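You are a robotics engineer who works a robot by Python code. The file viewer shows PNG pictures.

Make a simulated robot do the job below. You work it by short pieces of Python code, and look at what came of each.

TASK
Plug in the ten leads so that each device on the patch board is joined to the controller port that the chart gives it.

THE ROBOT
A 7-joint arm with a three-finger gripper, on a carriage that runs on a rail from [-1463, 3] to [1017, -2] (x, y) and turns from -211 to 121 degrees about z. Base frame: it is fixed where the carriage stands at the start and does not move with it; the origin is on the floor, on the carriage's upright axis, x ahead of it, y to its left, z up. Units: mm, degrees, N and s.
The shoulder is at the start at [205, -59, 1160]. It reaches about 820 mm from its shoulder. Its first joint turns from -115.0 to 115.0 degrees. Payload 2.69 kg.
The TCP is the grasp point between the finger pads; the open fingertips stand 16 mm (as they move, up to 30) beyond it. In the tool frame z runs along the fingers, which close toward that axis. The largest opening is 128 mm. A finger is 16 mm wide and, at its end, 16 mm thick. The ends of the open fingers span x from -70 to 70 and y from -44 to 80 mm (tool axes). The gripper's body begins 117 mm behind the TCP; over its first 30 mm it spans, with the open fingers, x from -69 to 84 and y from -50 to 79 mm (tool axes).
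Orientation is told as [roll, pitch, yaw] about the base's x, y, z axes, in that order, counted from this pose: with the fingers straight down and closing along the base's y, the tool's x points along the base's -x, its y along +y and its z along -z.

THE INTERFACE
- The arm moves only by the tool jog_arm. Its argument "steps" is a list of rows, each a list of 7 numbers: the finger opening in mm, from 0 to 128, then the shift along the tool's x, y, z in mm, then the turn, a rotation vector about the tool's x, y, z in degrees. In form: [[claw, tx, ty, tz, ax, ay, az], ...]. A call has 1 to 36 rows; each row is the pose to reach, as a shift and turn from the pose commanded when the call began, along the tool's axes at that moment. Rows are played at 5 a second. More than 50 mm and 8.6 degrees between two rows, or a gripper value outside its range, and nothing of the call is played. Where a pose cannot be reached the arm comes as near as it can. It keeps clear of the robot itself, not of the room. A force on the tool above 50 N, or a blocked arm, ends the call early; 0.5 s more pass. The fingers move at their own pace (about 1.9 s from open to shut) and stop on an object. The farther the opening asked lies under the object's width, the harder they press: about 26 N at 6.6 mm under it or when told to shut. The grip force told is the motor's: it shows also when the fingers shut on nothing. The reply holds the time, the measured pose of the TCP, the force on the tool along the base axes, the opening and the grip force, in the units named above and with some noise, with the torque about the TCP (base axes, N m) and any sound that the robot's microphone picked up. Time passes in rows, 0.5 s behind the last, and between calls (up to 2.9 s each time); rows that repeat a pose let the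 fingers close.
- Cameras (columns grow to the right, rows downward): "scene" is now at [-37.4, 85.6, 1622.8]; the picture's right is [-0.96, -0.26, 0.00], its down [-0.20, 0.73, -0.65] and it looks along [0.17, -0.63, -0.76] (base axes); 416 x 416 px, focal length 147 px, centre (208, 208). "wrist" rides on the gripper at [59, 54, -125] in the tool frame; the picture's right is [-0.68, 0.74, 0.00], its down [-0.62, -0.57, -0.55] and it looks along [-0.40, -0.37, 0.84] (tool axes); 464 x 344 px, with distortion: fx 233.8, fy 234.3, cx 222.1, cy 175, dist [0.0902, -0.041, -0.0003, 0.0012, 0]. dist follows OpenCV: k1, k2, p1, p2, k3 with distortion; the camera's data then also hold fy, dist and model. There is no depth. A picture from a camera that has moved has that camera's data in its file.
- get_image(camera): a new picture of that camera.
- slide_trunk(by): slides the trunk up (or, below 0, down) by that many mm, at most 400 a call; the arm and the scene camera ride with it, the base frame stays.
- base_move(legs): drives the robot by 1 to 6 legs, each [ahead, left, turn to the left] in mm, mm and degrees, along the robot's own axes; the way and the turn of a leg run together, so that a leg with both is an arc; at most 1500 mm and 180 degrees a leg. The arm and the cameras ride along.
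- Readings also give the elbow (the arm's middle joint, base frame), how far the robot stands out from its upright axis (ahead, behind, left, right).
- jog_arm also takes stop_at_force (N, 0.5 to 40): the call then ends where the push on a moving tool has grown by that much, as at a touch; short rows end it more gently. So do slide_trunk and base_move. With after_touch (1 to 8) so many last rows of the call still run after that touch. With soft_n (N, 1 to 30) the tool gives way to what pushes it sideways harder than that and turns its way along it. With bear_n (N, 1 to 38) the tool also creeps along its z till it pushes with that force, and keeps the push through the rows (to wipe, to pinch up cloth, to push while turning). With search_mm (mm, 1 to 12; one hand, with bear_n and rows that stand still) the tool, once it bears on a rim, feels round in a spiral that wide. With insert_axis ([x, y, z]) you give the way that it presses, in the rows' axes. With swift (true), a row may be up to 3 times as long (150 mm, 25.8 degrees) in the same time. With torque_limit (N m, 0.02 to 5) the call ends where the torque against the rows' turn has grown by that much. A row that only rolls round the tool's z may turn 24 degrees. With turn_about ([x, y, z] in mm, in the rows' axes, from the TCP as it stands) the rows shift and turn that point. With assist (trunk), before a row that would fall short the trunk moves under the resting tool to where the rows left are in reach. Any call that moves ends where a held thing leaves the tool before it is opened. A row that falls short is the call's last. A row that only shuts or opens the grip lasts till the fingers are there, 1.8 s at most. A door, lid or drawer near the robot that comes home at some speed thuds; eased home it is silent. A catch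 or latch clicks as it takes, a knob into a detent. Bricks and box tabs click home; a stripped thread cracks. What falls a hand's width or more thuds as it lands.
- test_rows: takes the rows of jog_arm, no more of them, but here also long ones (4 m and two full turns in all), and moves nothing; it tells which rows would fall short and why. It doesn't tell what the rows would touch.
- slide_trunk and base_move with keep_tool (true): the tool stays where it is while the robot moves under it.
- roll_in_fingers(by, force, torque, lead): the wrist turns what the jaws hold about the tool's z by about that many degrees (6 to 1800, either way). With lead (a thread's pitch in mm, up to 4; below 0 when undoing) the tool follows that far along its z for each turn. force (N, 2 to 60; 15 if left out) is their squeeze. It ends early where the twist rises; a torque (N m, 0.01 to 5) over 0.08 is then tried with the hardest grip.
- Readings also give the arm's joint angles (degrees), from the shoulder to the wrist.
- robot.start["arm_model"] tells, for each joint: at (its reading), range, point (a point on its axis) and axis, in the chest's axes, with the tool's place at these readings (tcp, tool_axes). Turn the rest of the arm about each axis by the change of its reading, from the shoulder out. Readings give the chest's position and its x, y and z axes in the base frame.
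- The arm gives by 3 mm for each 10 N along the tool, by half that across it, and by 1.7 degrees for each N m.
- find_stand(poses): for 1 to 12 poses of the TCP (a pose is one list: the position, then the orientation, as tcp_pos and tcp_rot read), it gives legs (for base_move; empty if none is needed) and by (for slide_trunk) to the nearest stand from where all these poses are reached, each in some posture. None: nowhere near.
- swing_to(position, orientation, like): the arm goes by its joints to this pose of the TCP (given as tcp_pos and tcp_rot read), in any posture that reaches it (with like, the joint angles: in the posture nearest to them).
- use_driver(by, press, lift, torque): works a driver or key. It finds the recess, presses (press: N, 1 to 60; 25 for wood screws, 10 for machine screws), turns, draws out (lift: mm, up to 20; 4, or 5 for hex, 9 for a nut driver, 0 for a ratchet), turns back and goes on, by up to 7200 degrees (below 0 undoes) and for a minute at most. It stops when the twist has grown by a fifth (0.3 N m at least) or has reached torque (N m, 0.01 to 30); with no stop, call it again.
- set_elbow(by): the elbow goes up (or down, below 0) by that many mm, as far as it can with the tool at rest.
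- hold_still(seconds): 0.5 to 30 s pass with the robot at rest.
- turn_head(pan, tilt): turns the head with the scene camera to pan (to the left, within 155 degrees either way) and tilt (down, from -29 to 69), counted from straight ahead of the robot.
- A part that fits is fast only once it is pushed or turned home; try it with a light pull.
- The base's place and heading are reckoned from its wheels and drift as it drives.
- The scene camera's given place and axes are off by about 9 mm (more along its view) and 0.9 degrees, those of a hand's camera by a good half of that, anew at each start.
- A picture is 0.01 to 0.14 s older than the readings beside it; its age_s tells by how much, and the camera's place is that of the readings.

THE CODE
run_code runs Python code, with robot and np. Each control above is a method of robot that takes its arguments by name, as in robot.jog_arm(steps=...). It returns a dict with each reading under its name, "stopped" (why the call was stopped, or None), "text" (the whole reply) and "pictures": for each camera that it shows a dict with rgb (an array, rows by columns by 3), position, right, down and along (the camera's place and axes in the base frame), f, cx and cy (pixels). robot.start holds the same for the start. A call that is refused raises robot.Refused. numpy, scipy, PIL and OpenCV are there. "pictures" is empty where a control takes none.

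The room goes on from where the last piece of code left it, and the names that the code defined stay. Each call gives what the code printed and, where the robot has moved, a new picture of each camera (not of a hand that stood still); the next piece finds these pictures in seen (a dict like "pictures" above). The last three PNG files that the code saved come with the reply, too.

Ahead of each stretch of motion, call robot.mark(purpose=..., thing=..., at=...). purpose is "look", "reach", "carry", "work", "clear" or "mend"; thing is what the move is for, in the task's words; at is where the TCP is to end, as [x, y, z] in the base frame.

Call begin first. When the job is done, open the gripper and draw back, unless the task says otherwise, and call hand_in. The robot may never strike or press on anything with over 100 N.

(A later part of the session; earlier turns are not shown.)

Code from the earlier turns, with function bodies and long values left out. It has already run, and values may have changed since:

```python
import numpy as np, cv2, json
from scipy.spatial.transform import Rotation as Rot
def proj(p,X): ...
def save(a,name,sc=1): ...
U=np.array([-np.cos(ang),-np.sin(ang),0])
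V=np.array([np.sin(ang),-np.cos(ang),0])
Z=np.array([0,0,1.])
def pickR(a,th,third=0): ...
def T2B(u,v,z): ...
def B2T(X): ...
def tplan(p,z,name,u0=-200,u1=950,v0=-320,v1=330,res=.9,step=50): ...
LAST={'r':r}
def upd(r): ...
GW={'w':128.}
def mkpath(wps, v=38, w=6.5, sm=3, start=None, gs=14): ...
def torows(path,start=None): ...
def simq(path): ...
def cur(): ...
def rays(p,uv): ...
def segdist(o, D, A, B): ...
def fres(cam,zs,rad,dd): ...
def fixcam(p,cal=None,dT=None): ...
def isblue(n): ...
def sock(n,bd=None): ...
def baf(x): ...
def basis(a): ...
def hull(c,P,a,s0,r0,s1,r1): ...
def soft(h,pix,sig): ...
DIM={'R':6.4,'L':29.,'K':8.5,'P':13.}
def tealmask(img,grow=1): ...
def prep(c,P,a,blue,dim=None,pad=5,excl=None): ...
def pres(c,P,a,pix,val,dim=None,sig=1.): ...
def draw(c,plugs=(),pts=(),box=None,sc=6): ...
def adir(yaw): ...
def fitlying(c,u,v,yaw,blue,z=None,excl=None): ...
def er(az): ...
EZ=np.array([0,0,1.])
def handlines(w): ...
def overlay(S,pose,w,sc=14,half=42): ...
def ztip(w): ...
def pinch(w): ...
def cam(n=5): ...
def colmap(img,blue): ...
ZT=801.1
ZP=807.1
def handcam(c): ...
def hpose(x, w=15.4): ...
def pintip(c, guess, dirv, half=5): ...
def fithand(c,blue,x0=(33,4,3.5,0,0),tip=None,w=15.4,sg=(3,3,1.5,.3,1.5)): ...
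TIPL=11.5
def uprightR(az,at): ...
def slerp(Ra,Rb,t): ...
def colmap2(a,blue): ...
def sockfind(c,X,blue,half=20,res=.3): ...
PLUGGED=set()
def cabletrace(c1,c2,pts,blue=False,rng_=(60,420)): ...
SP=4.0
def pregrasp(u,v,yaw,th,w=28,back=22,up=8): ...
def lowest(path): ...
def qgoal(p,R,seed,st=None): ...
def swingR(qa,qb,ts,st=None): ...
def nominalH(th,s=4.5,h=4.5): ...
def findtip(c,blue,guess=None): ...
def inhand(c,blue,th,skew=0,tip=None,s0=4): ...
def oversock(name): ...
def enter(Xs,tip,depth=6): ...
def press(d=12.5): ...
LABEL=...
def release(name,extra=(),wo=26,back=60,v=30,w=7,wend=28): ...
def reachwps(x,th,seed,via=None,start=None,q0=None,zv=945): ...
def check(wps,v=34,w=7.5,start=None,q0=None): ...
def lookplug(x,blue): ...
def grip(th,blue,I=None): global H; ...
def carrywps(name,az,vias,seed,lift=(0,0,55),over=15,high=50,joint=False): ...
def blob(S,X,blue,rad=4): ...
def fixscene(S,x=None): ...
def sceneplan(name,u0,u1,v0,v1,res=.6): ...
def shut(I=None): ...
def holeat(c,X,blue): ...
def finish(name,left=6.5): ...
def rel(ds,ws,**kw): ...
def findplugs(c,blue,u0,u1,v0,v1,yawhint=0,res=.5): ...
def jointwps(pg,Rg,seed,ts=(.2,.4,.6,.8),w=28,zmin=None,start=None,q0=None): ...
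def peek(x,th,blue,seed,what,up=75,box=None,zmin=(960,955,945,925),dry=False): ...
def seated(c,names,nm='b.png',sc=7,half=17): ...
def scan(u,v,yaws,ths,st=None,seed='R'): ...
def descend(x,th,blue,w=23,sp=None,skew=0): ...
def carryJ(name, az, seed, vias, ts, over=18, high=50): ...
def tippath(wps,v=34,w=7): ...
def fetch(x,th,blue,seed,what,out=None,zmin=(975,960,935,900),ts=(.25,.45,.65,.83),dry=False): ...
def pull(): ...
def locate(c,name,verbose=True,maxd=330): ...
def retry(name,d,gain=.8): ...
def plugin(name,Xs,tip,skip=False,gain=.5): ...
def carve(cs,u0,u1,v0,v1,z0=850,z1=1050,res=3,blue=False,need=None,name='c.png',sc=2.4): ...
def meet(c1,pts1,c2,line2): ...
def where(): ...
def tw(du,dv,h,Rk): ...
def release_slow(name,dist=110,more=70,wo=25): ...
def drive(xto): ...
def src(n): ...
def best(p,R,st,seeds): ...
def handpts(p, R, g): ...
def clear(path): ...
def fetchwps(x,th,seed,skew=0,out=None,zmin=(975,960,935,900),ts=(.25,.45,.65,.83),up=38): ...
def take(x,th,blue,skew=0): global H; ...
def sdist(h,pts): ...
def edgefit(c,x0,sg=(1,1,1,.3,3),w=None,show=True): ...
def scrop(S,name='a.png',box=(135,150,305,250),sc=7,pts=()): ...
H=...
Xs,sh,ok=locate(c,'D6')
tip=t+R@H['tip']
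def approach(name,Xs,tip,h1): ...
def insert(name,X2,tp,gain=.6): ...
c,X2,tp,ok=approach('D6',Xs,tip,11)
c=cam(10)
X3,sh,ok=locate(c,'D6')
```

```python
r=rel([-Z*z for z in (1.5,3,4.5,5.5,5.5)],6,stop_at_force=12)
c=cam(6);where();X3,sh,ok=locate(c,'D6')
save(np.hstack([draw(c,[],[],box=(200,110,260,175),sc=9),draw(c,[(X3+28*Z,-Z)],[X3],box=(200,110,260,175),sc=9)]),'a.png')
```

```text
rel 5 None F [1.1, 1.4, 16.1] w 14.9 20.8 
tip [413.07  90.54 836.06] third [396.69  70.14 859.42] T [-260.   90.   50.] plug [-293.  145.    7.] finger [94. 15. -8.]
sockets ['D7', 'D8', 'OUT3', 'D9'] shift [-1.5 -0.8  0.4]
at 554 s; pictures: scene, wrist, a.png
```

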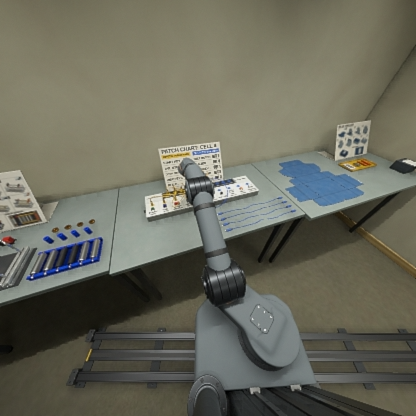

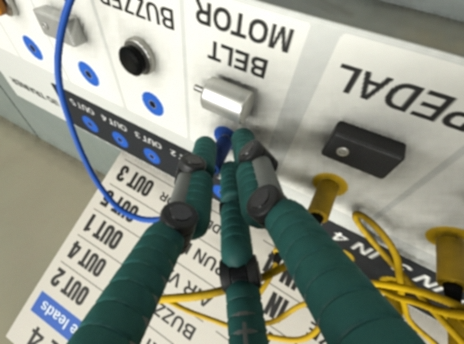

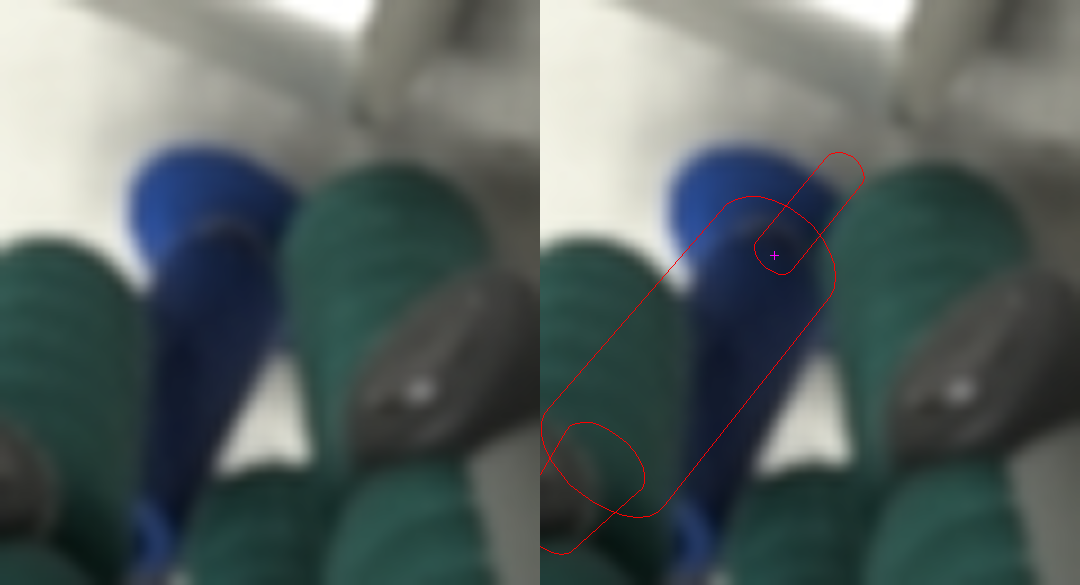

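```python
c=cam(12);t,R=c['tool'];X3,sh,ok=locate(c,'D6');w=LAST['r']['width']
P,a=hpose(H['x'],w);A=t+R@(P+a*H['x'][1]);print('axis pt at pinch',B2T(A),'hole',B2T(X3),'tool axis a',B2T(A+R@a*10)-B2T(A))
print('pinch',B2T(t+R@pinch(w)))
# ring centre in this picture
img=c['rgb'].astype(float)
def ringpts(X,r_): return proj(c,np.array([X+r_*(U*np.cos(k)+V*np.sin(k)) for k in np.linspace(0,2*np.pi,40)]))
v=draw(dict(c,rgb=255*(np.clip(img,0,255)/255)**.55),[],[X3],box=(205,118,250,178),sc=12)
vs=[v.copy()]
for tilt,gap in (((0,0),4),((-2.5,2.5),4)):
    v2=v.copy();ax=-(Z*28+U*tilt[0]+V*tilt[1]);ax/=np.linalg.norm(ax);Pp=X3-ax*(28+gap)
    f=lambda h:np.round((h-[205,118]+.5)*12-.5).astype(np.int32)
    cv2.polylines(v2,[f(hull(c,Pp,ax,0,DIM['R'],DIM['L'],DIM['R']))],True,(255,0,0),1);cv2.polylines(v2,[f(ringpts(X3,10))],True,(255,255,0),1);vs.append(v2)
save(np.hstack(vs),'a.png')
```

```text
sockets ['D7', 'D8', 'OUT3', 'D9'] shift [-0.5  1.1 -0.5]
axis pt at pinch [413.01  91.68 868.45] hole [415.83  89.64 847.27] tool axis a [ 0.37 -0.01 -9.99]
pinch [409.5   87.71 868.31]
at 557 s; pictures: a.png
```

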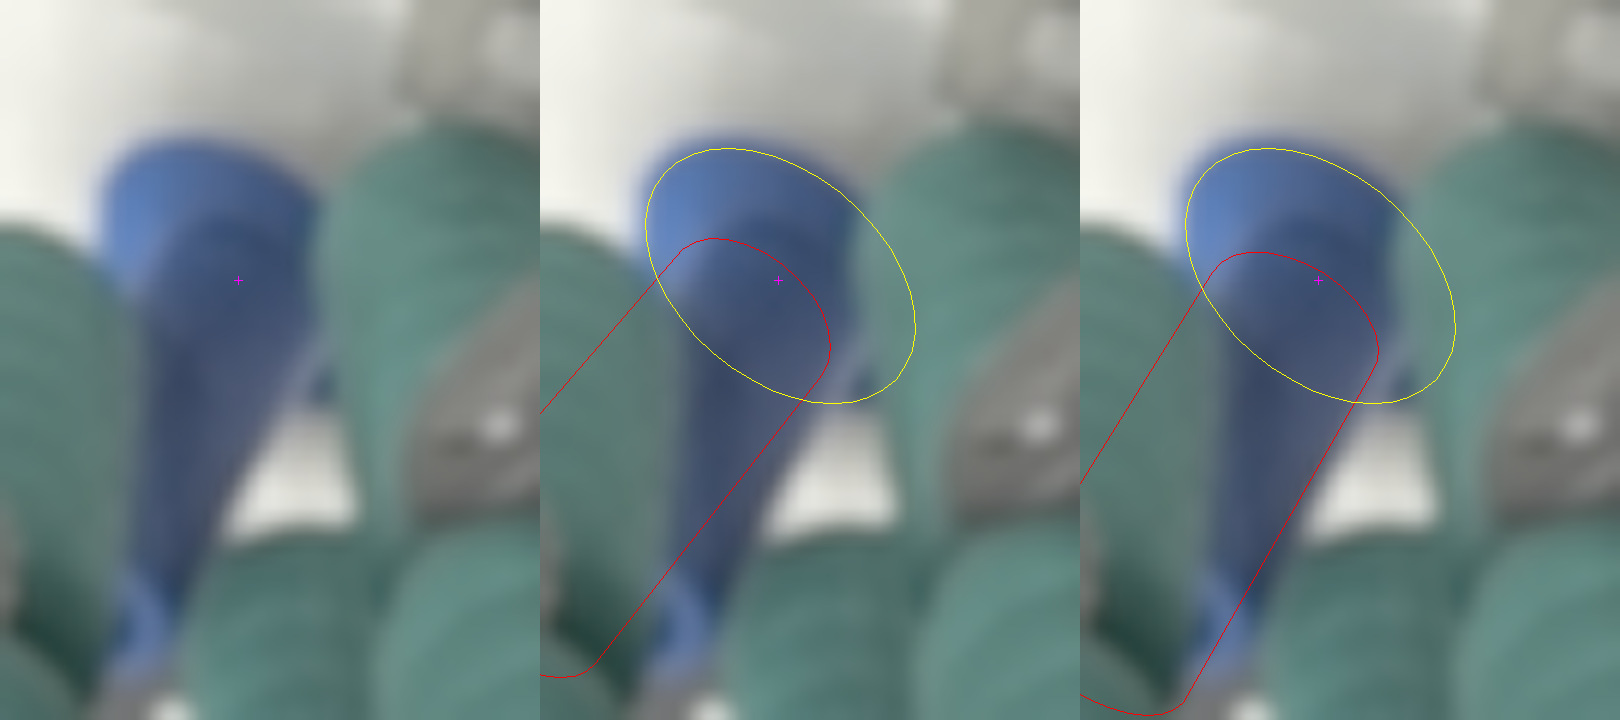

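```python
d=3.3*U-3.0*V
r=rel([d*.35,d*.7,d,d],6,stop_at_force=12)
c=cam(6);where();X3,sh,ok=locate(c,'D6')
def view(c,X3,nm='a.png'):
    g=dict(c,rgb=255*(np.clip(c['rgb'],0,255)/255)**.6)
    save(np.hstack([draw(g,[],[],box=(200,110,260,175),sc=9),draw(g,[(X3+28*Z,-Z)],[X3],box=(200,110,260,175),sc=9)]),nm)
view(c,X3)
```

```text
rel 4 None F [3.2, -1.9, 11.9] w 14.9 21.2 
tip [415.38  87.82 832.55] third [399.28  67.32 856.01] T [-270.   10.  130.] plug [-338.    3.   91.] finger [-30. -72.  -3.]
sockets ['D7', 'D8', 'OUT3', 'D9'] shift [-0.5 -0.2  0.6]
at 561 s; pictures: scene, wrist, a.png
```

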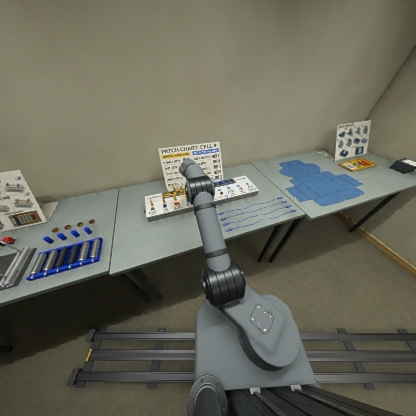

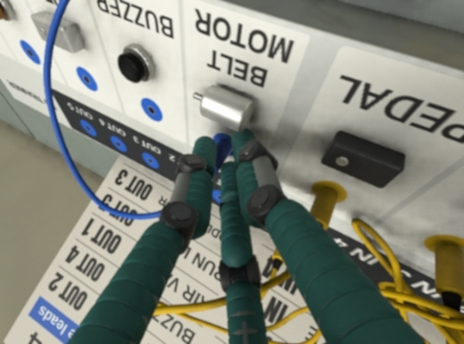

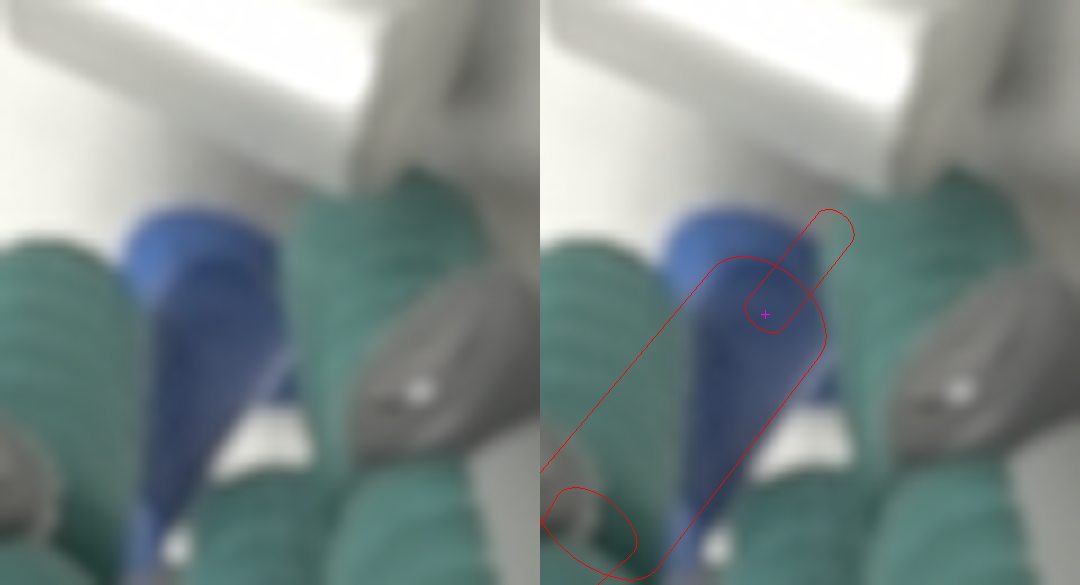

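```python
print(LAST['r']['text'])
g_=robot.get_image(camera='wrist');print({k:v for k,v in g_.items() if k!='pictures'})
c=cam(15);t,R=c['tool'];X3,sh,ok=locate(c,'D6');print(B2T(X3))
v=draw(dict(c,rgb=255*(np.clip(c['rgb'],0,255)/255)**.6),[],[],box=(208,125,245,178),sc=13)
vs=[v.copy()]
for tilt,gap in (((0,0),0),((-1,1),1)):
    v2=v.copy();ax=-(Z*28+U*tilt[0]+V*tilt[1]);ax/=np.linalg.norm(ax);Pp=X3-ax*(28+gap)
    f=lambda h:np.round((h-[208,125]+.5)*13-.5).astype(np.int32)
    cv2.polylines(v2,[f(hull(c,Pp,ax,0,DIM['R'],DIM['L'],DIM['R']))],True,(255,0,0),1);cv2.polylines(v2,[f(ringpts(X3,10.5))],True,(255,255,0),1);vs.append(v2)
save(np.hstack(vs),'a.png');save(c['rgb'],'b.png',2)
```

```text
time: 560.4
tcp_pos: [348.6, -759.4, 882.0]
tcp_rot: [-32.5, 8.6, -20.6]
force: [3.2, -1.9, 11.9]
wrist_torque: [-0.27, 0.01, 0.13]
width: 14.9
grip_force: 21.2
joint angles: [-47.0, 33.7, 55.7, 54.9, -48.7, 59.7, -55.3]
elbow: [371.8, -408.8, 1162.6]
joints allow a turn about the tool's z of: [250.0, -130.0]
trunk travel left (down, up): [-648.0, 342.0]
robot x, y, heading: [180.3, 2.2, -87.3]
stands out: [799.0, 219.0, 1052.0, 1856.0]
chest position: [180.0, 0.8, 1029.6]
chest axes: [[0.0437, -0.999, 0.0011], [0.999, 0.0437, -0.0001], [0.0001, 0.0011, 1.0]]
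head pan, tilt: [-2.0, 45.1]
stops so far: 1, the hardest at 52 N
{'stopped': None, 'text': 'taken', 'taken': ''}
sockets ['D7', 'D8', 'OUT3', 'D9'] shift [-0.5 -0.2  0.6]
[415.92  88.32 848.33]
at 565 s; pictures: a.png, b.png
```

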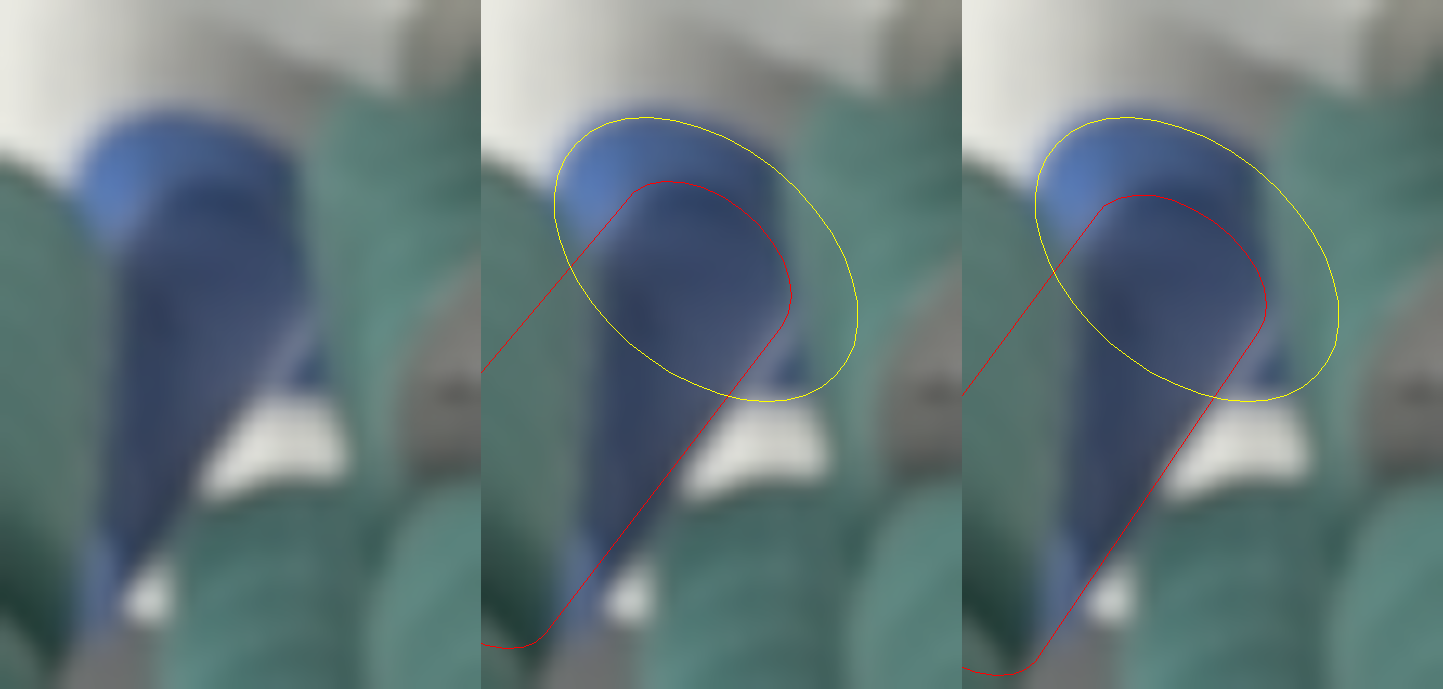

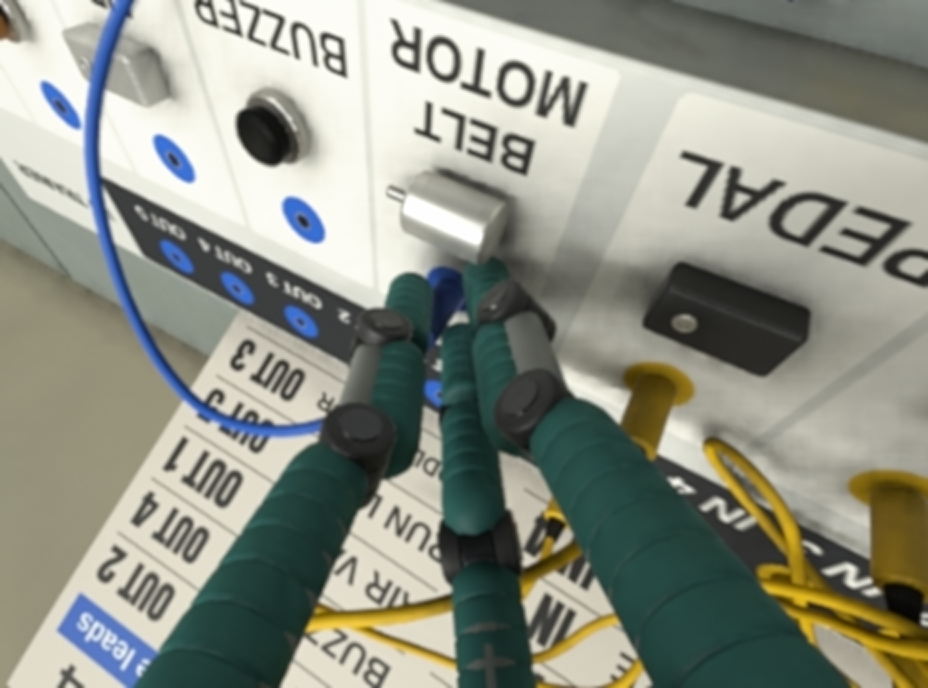

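```python
d=-1.5*U+.7*V
r=rel([Z*4+d*.6,Z*8+d,Z*9.5+d,Z*9.5+d,Z*9.5+d],6);print(r.get('mean force'))
c=cam(8);where();X3,sh,ok=locate(c,'D6');view(c,X3)
```

```text
rel 5 None F [1.1, 0.3, -3.8] w 13.0 17.4 
[1.24, -0.56, -3.51]
tip [415.22  85.47 831.71] third [399.08  65.71 855.77] T [  90. -100.    0.] plug [ 90. -91.  19.] finger [ -3. -49.  -5.]
sockets ['D7', 'D8', 'OUT3'] shift [-0.3 -0.4  0.7]
at 569 s; pictures: scene, wrist, a.png
```

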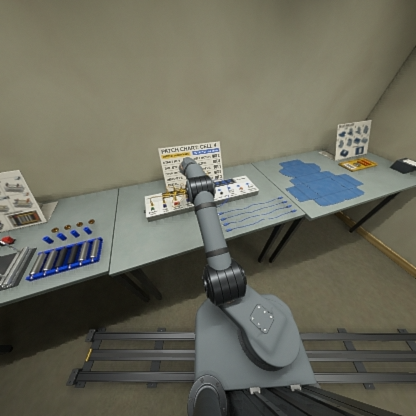

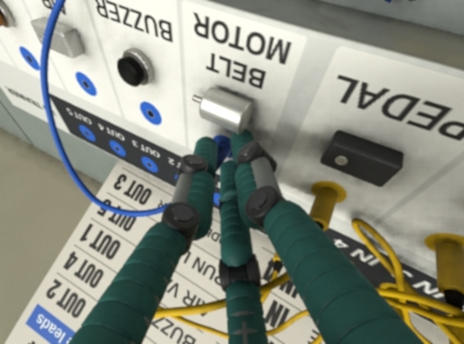

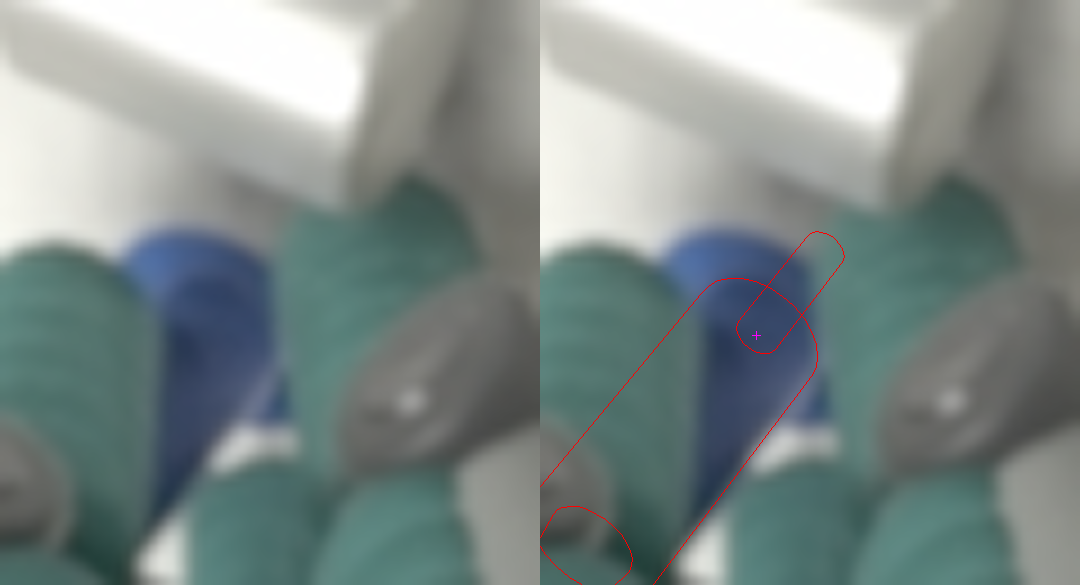

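```python
r=rel([Z*1.5+V*.5,Z*2.5+V*.8,Z*2.5+V*.8,Z*2.5+V*.8],6);print(r.get('mean force'))
c=cam(8);where();X3,sh,ok=locate(c,'D6');view(c,X3)
```

```text
rel 4 None F [-0.5, 0.5, 0.4] w 6.7 0.4 
[0.67, 1.39, 0.71]
tip [415.93  88.49 838.92] third [399.66  68.6  862.78] T [  0.  10. -40.] plug [ 13.  26. -16.] finger [18. 18.  0.]
sockets ['D7', 'D8', 'OUT3', 'D9', 'OUT4'] shift [-1.3  1.4  0.7]
at 572 s; pictures: scene, wrist, a.png
```

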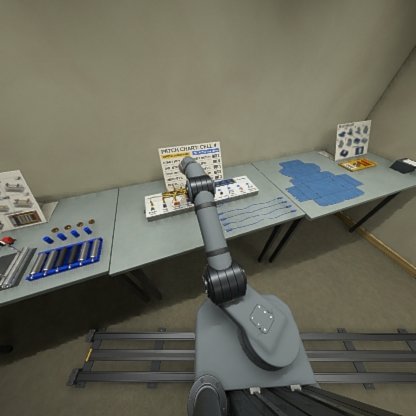

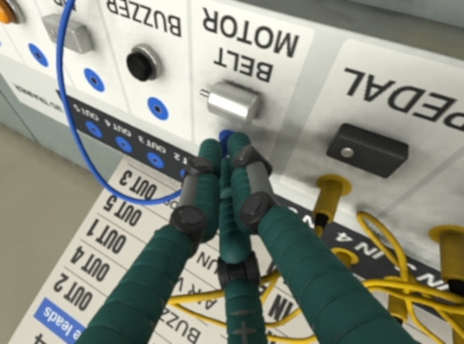

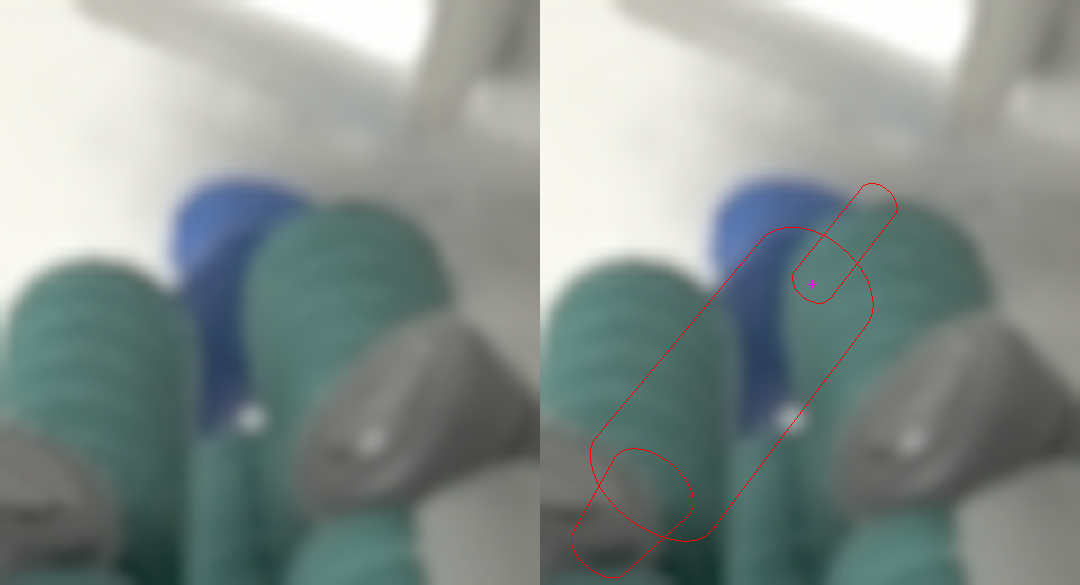

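```python
X6=T2B(415.8,88.3,848.2)
def regrip(name,X,az,th=31.5,wo=24,s=4.2,h=4.2,gap=0,pre=2):
    global H
    P,a=hpose([th,s,h,0,0],15.4);Hn={'tip':P+a*(28+TIPL),'a':a,'x':np.array([th,s,h,0,0.])}
    Ri=uprightR(az,a);pg=X+(gap-TIPL)*Z-Ri@Hn['tip'];p,R=cur()
    robot.mark(purpose='mend',thing='plug in '+LABEL[name],at=list(pg))
    n=max(3,int(np.ceil(np.degrees(np.linalg.norm(Rot.from_matrix(Ri@R.T).as_rotvec()))/4)))
    P0=p+R@pinch(15.4);P1=pg+Ri@pinch(15.4);path=[(p,R,wo)]*pre
    for k in range(1,n+1):
        Rk=slerp(R,Ri,k/n);path.append((P0+(P1-P0)*k/n-Rk@pinch(15.4),Rk,wo))
    r=upd(robot.jog_arm(steps=torows(path,(p,R)),stop_at_force=7));GW['w']=wo;H=Hn
    c=cam(6);t,R=c['tool'];X3,sh,ok=locate(c,name);print(r['stopped'],r['force'],r.get('heard'),r['width'],'off',(B2T(X3+(gap-TIPL)*Z)-B2T(t+R@H['tip'])).round(1),r['joint angles']);view(c,X3)
    return X3+(gap-TIPL)*Z-(t+R@H['tip'])
d=regrip('D6',X6,-52)
```

```text
sockets ['D7', 'D8'] shift [0.8 1.  1.5]
None [0.5, 0.6, -0.3] None 23.9 off [0.1 1.  1.1] [-47.5, 35.3, 57.2, 49.1, -45.5, 64.0, -47.5]
at 574 s; pictures: scene, wrist, a.png
```

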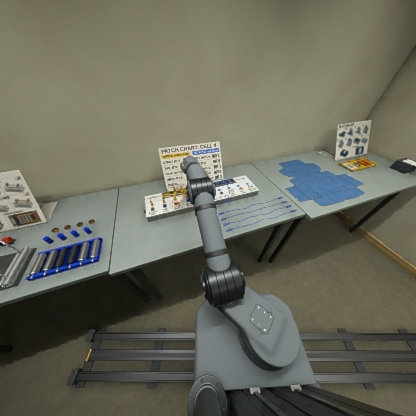

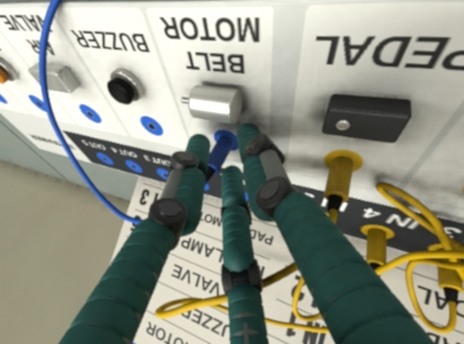

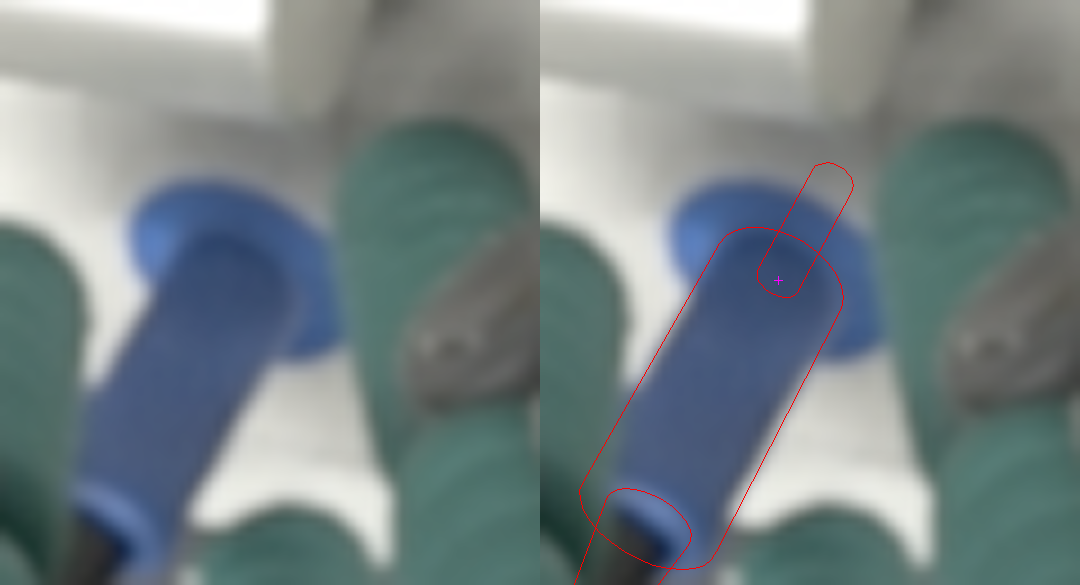

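```python
d=.5*V
r=rel([d*.5,d,d,d],[17,6,6,6])
robot.mark(purpose='work',thing='plug into '+LABEL['D6'],at=list(cur()[0]))
if 13<r['width']<18.5:
    r=rel([-Z*z for z in (2,4,6,7.5,7.5)],6,stop_at_force=16)
    c=cam(5);where();X3,sh,ok=locate(c,'D6');view(c,X3)
```

```text
rel 4 None F [0.0, -0.7, 0.3] w 14.1 20.1 
 rel 5 None F [0.1, 1.6, 8.2] w 14.1 20.1 
tip [416.93  88.19 833.47] third [397.62  73.1  856.24] T [-140.   80.  -10.] plug [-90.  95. -18.] finger [ 68. -12.   1.]
sockets ['D7', 'D8'] shift [0.3 0.  0.4]
at 582 s; pictures: scene, wrist, a.png
```

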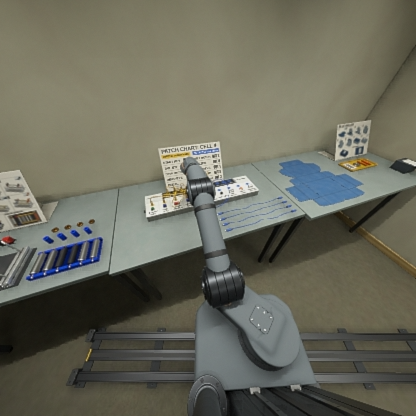

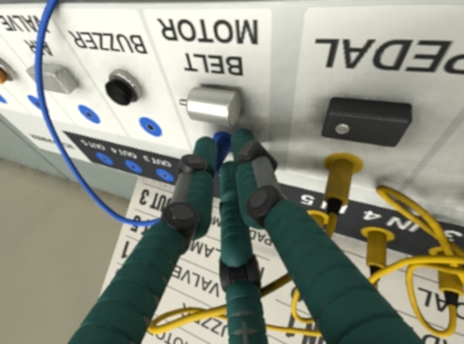

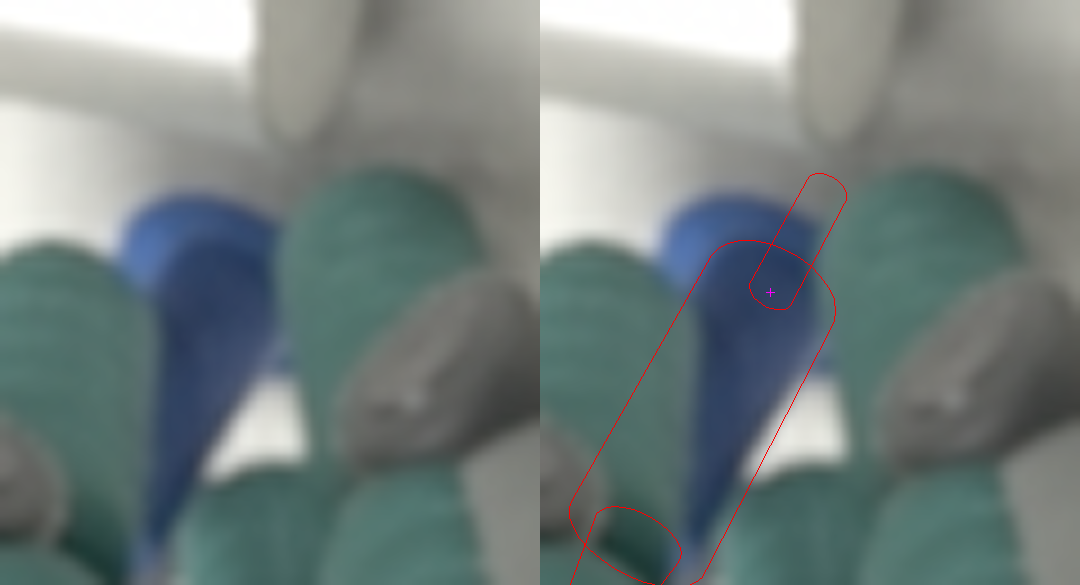

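```python
r=rel([Z*4,Z*7,Z*9,Z*9,Z*9],6);print(r.get('mean force'))
c=cam(5);where();X3,sh,ok=locate(c,'D6');view(c,X3)
```

```text
rel 5 None F [0.8, -0.3, -3.0] w 14.1 19.8 
[0.52, -0.41, -3.33]
tip [416.1   87.82 833.47] third [396.97  73.01 856.58] T [ 60. -30. -40.] plug [ 43. -69.  18.] finger [-16. -24.  -2.]
sockets ['D7', 'D8'] shift [0.2 0.4 0.5]
at 586 s; pictures: scene, wrist, a.png
```

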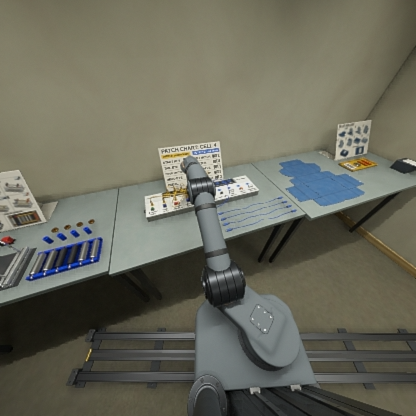

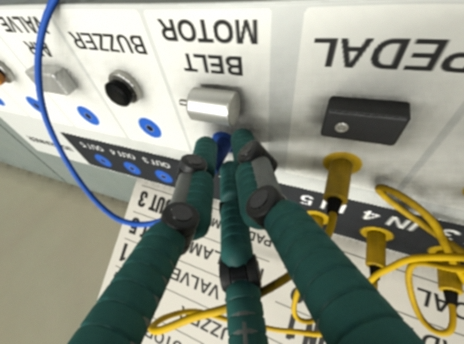

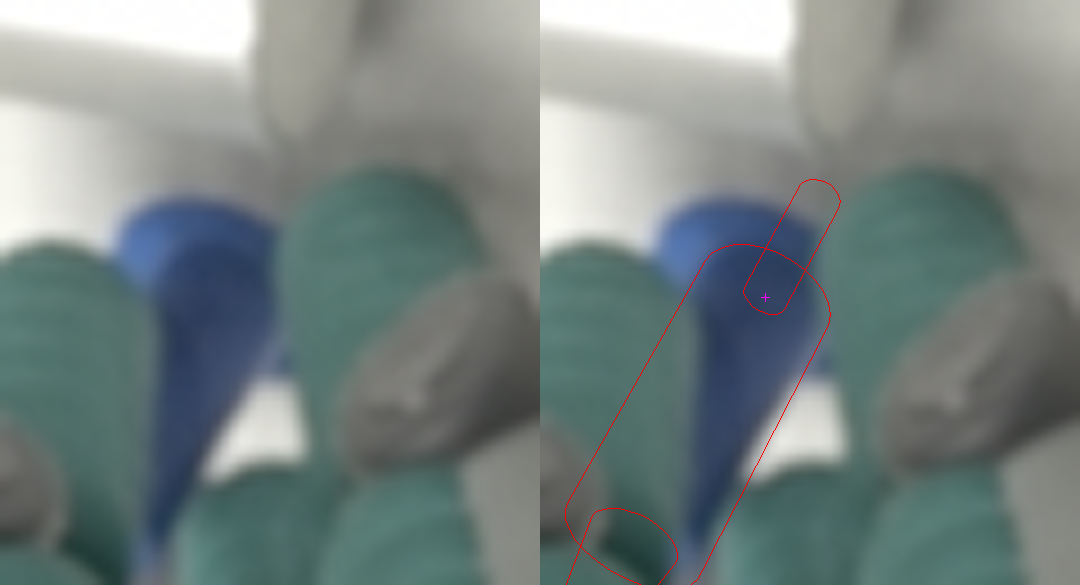

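```python
r=rel([Z*1.5,Z*2.6,Z*2.6,Z*2.6],6);print(r.get('mean force'))
c=cam(5);where();X3,sh,ok=locate(c,'D6');view(c,X3)
```

```text
rel 4 None F [1.0, 0.3, -8.8] w 14.1 19.8 
[1.18, 0.7, -9.07]
tip [416.75  88.09 833.88] third [397.75  73.33 857.13] T [ 220. -170.   10.] plug [ 173. -145.   15.] finger [ -8. -24.  -2.]
sockets ['D7', 'D8'] shift [0.3 0.3 0.3]
at 590 s; pictures: scene, wrist, a.png
```

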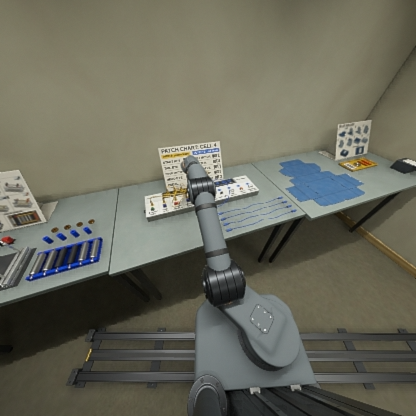

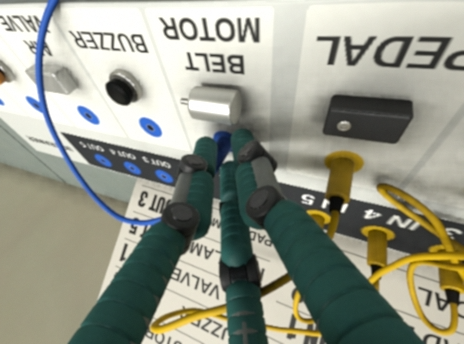

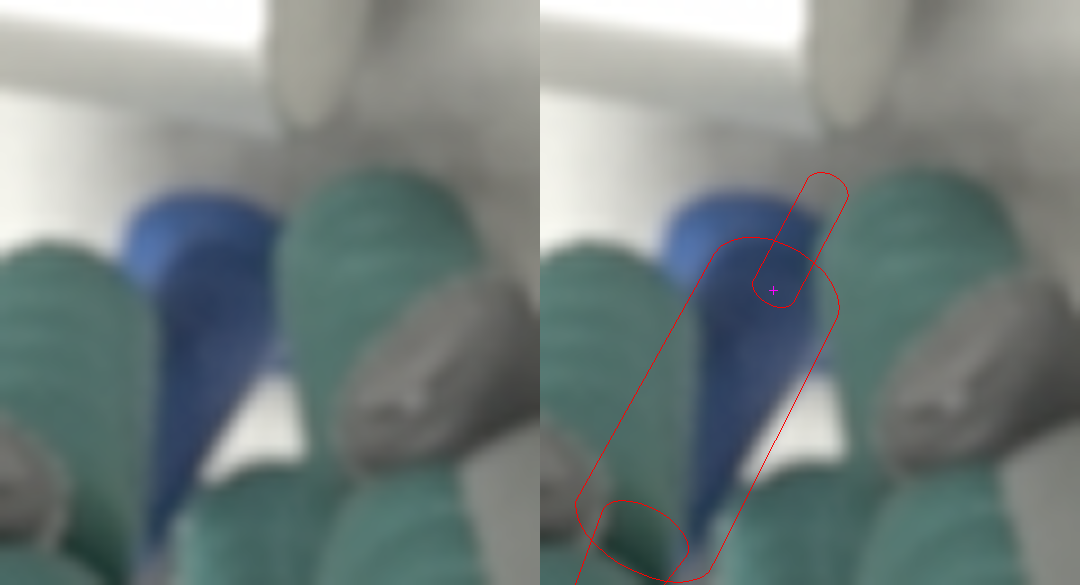

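```python
PLUGGED.add('D6')
S=sceneplan('a.png',50,750,-300,100,res=.7);scrop(S,'b.png');save(cam()['rgb'],'c.png',2)
```

```text
at 594 s; pictures: a.png, b.png, c.png
```

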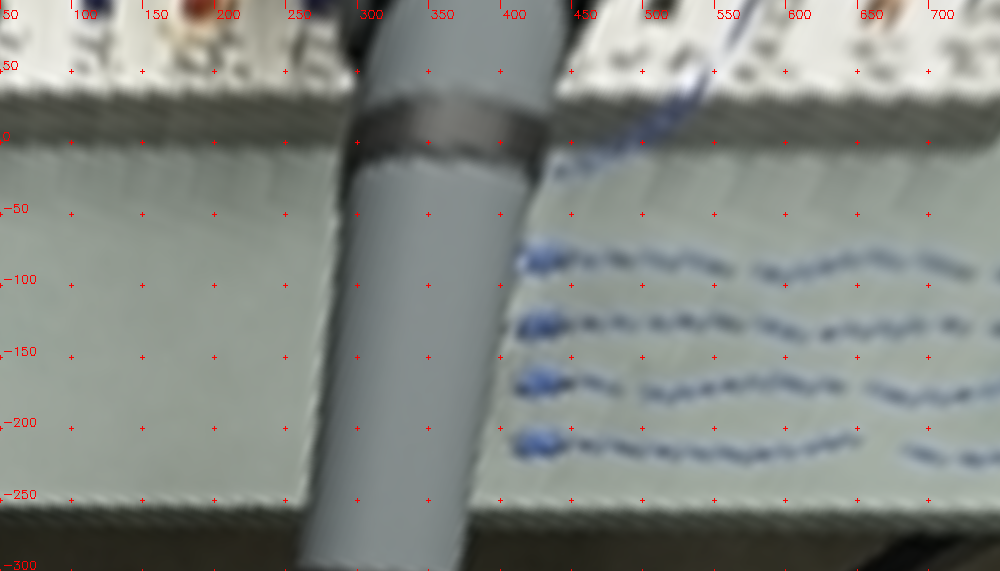

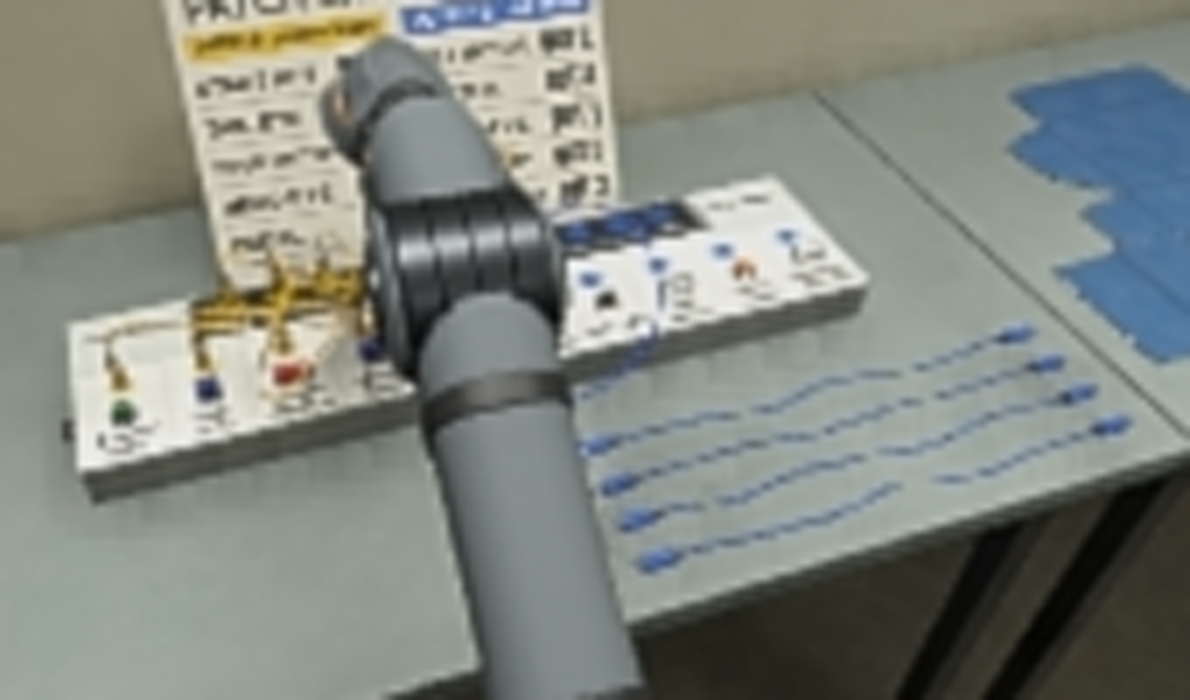

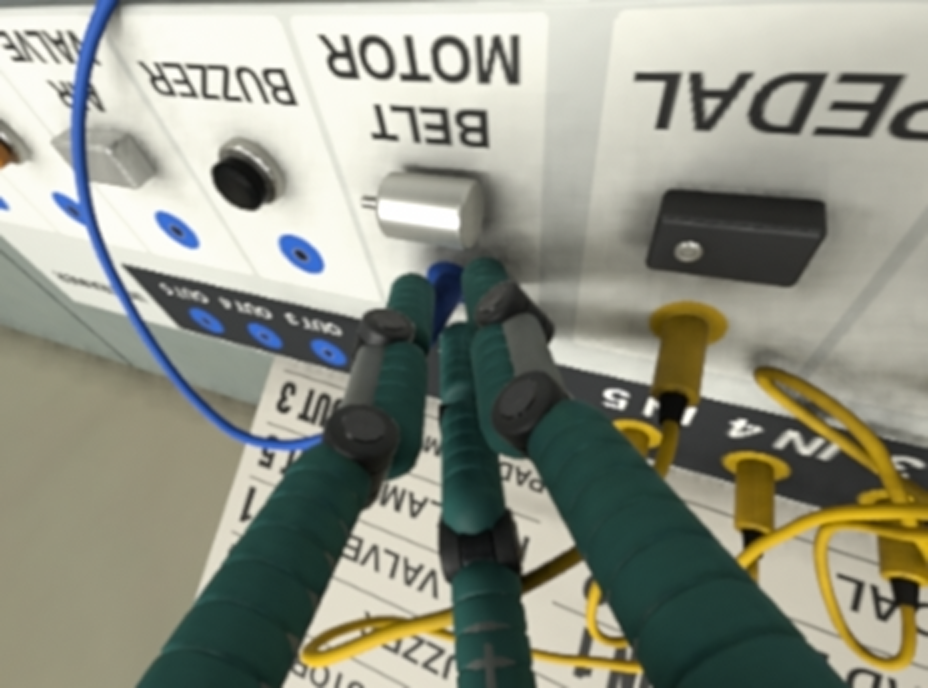

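```python
def release(name,extra=(),wo=25,back=120,v=30,w=7,wend=28,dz=1.2):
    p,R=cur();robot.mark(purpose='clear',thing='plug in '+LABEL[name],at=list(p-back*R[:,2]))
    p1=p-dz*Z;g=GW['w'];GW['w']=wo
    path=[(p1,R,20),(p1,R,wo)]+mkpath([(p-back*R[:,2],R,wend)]+list(extra),v=v,w=w,sm=2.5,start=(p1,R))
    r=upd(robot.jog_arm(steps=torows(path,(p,R))));GW['w']=path[-1][2];print('released',len(path),r['stopped'],r['force'],r.get('heard'),r['joint angles']);return r
p,R=cur()
print(robot.test_rows(steps=torows([(p-110*R[:,2],R,28),(p-110*R[:,2]-60*V,R,28)],(p,R)))['text'])
r=release('D6',extra=[(p-110*R[:,2]-60*V,R,28)],back=100,dz=3)
c=cam();save(c['rgb'],'a.png',2);tplan(c,ZP,'b.png',200,600,-150,50,res=.45,step=50)
print(findplugs(c,True,200,430,-120,-5,yawhint=180))
```

```text
every row is in reach
released 11 None [0.9, 0.0, 0.4] None [-63.4, 50.8, 34.5, 71.4, -45.3, 64.6, -48.0]
[(array([383.22, -18.02, 169.05]), 0.11)]
at 600 s; pictures: scene, wrist, a.png, b.png
```

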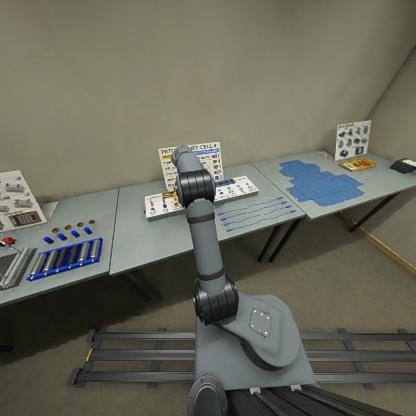

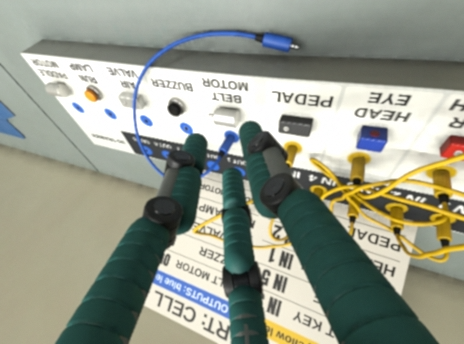

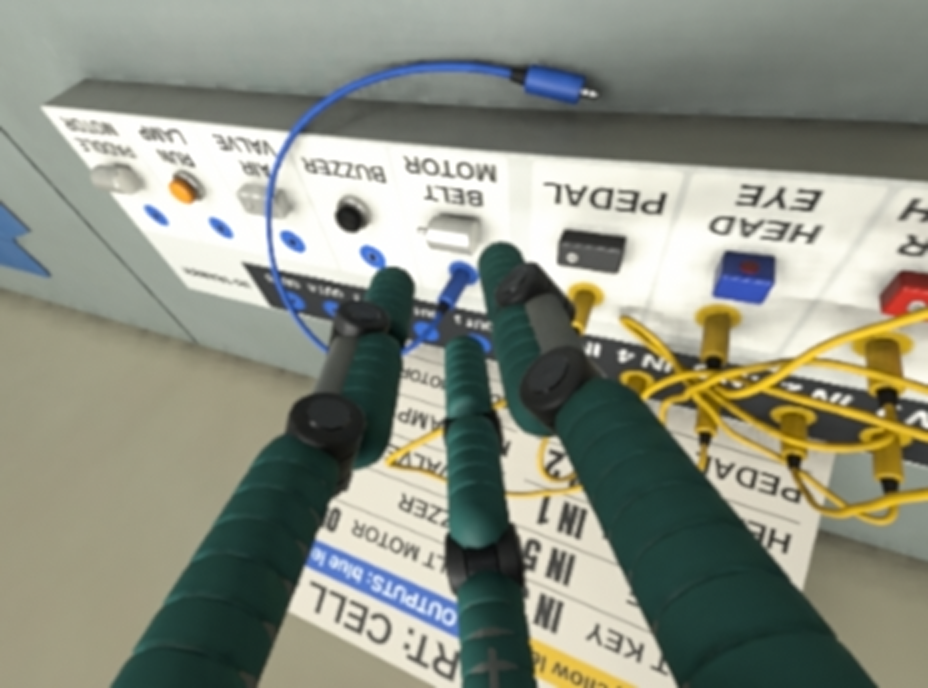

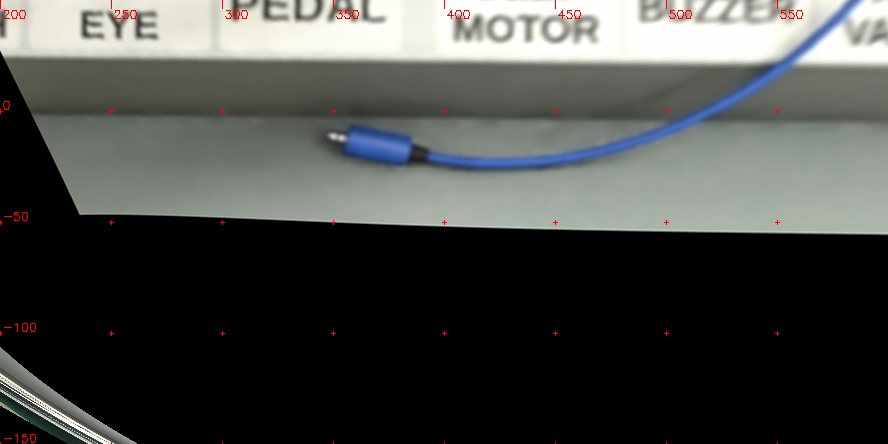

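```python
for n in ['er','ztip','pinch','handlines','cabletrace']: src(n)
print(SP)
def ftip(az,w): return er(az)*(w/2+8)+EZ*ztip(w)
Rk=pickR(adir(150),40)
def rakepose(u,v,z,R,w=28): return T2B(u,v,z)-R@ftip(210,w)
pk=rakepose(412,-12.5,ZT+9.5,Rk)
print([B2T(pk+Rk@ftip(az,28)).round(1) for az in (90,-30,210)])
print(qgoal(pk,Rk,'L'))
pre=rakepose(425,-24,ZT+52,Rk)
p,R=cur();print(B2T(p))
wps=jointwps(pre+25*Z-25*Rk[:,2],Rk,'L',ts=(.2,.4,.6,.8),zmin=(955,945,930,910))+[(pre,Rk,28)]
print(check(wps));path=mkpath(wps,34,7.5);print(lowest(path)[::2]);print(clear(path)[::2]);print(simq(path)[0][::3].round())
print([B2T(p_-200*R_[:,2]).round().astype(int).tolist() for p_,R_,g in path[::2]])
```

```text
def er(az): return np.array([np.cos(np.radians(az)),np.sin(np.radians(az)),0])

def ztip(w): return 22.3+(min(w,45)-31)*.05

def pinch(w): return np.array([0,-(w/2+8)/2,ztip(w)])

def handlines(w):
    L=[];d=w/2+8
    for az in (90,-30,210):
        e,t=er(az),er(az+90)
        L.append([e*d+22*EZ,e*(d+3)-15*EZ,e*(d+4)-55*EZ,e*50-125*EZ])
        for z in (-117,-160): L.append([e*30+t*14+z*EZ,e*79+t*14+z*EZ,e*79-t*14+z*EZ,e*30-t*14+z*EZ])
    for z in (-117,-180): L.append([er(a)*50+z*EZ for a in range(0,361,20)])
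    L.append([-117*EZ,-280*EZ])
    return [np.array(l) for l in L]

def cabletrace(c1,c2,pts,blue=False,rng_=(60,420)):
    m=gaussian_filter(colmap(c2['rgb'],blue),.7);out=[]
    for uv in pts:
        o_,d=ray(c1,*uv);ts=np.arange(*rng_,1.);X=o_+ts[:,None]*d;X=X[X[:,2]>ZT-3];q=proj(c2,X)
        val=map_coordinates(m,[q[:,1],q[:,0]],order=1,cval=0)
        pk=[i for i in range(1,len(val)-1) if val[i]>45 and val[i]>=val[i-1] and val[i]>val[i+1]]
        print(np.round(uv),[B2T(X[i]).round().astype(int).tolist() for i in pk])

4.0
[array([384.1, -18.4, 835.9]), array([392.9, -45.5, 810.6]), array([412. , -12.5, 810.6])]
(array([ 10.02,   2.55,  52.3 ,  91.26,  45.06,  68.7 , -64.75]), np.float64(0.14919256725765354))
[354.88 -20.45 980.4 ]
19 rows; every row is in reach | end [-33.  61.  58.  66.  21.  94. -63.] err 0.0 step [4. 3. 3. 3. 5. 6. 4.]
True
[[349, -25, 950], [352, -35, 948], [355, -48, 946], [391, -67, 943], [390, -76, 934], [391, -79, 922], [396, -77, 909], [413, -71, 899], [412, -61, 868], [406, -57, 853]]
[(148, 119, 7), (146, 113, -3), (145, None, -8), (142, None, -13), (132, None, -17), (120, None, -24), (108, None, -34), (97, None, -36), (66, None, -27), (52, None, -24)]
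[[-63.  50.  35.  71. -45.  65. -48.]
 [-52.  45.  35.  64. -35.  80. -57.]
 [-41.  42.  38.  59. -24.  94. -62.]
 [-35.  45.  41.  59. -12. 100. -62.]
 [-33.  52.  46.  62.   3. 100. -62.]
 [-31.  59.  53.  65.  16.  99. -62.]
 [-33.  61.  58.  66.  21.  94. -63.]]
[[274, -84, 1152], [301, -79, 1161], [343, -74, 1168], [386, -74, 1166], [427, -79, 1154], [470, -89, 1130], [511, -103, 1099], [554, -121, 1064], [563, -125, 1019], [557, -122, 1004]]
at 600 s; pictures: scene, wrist
```

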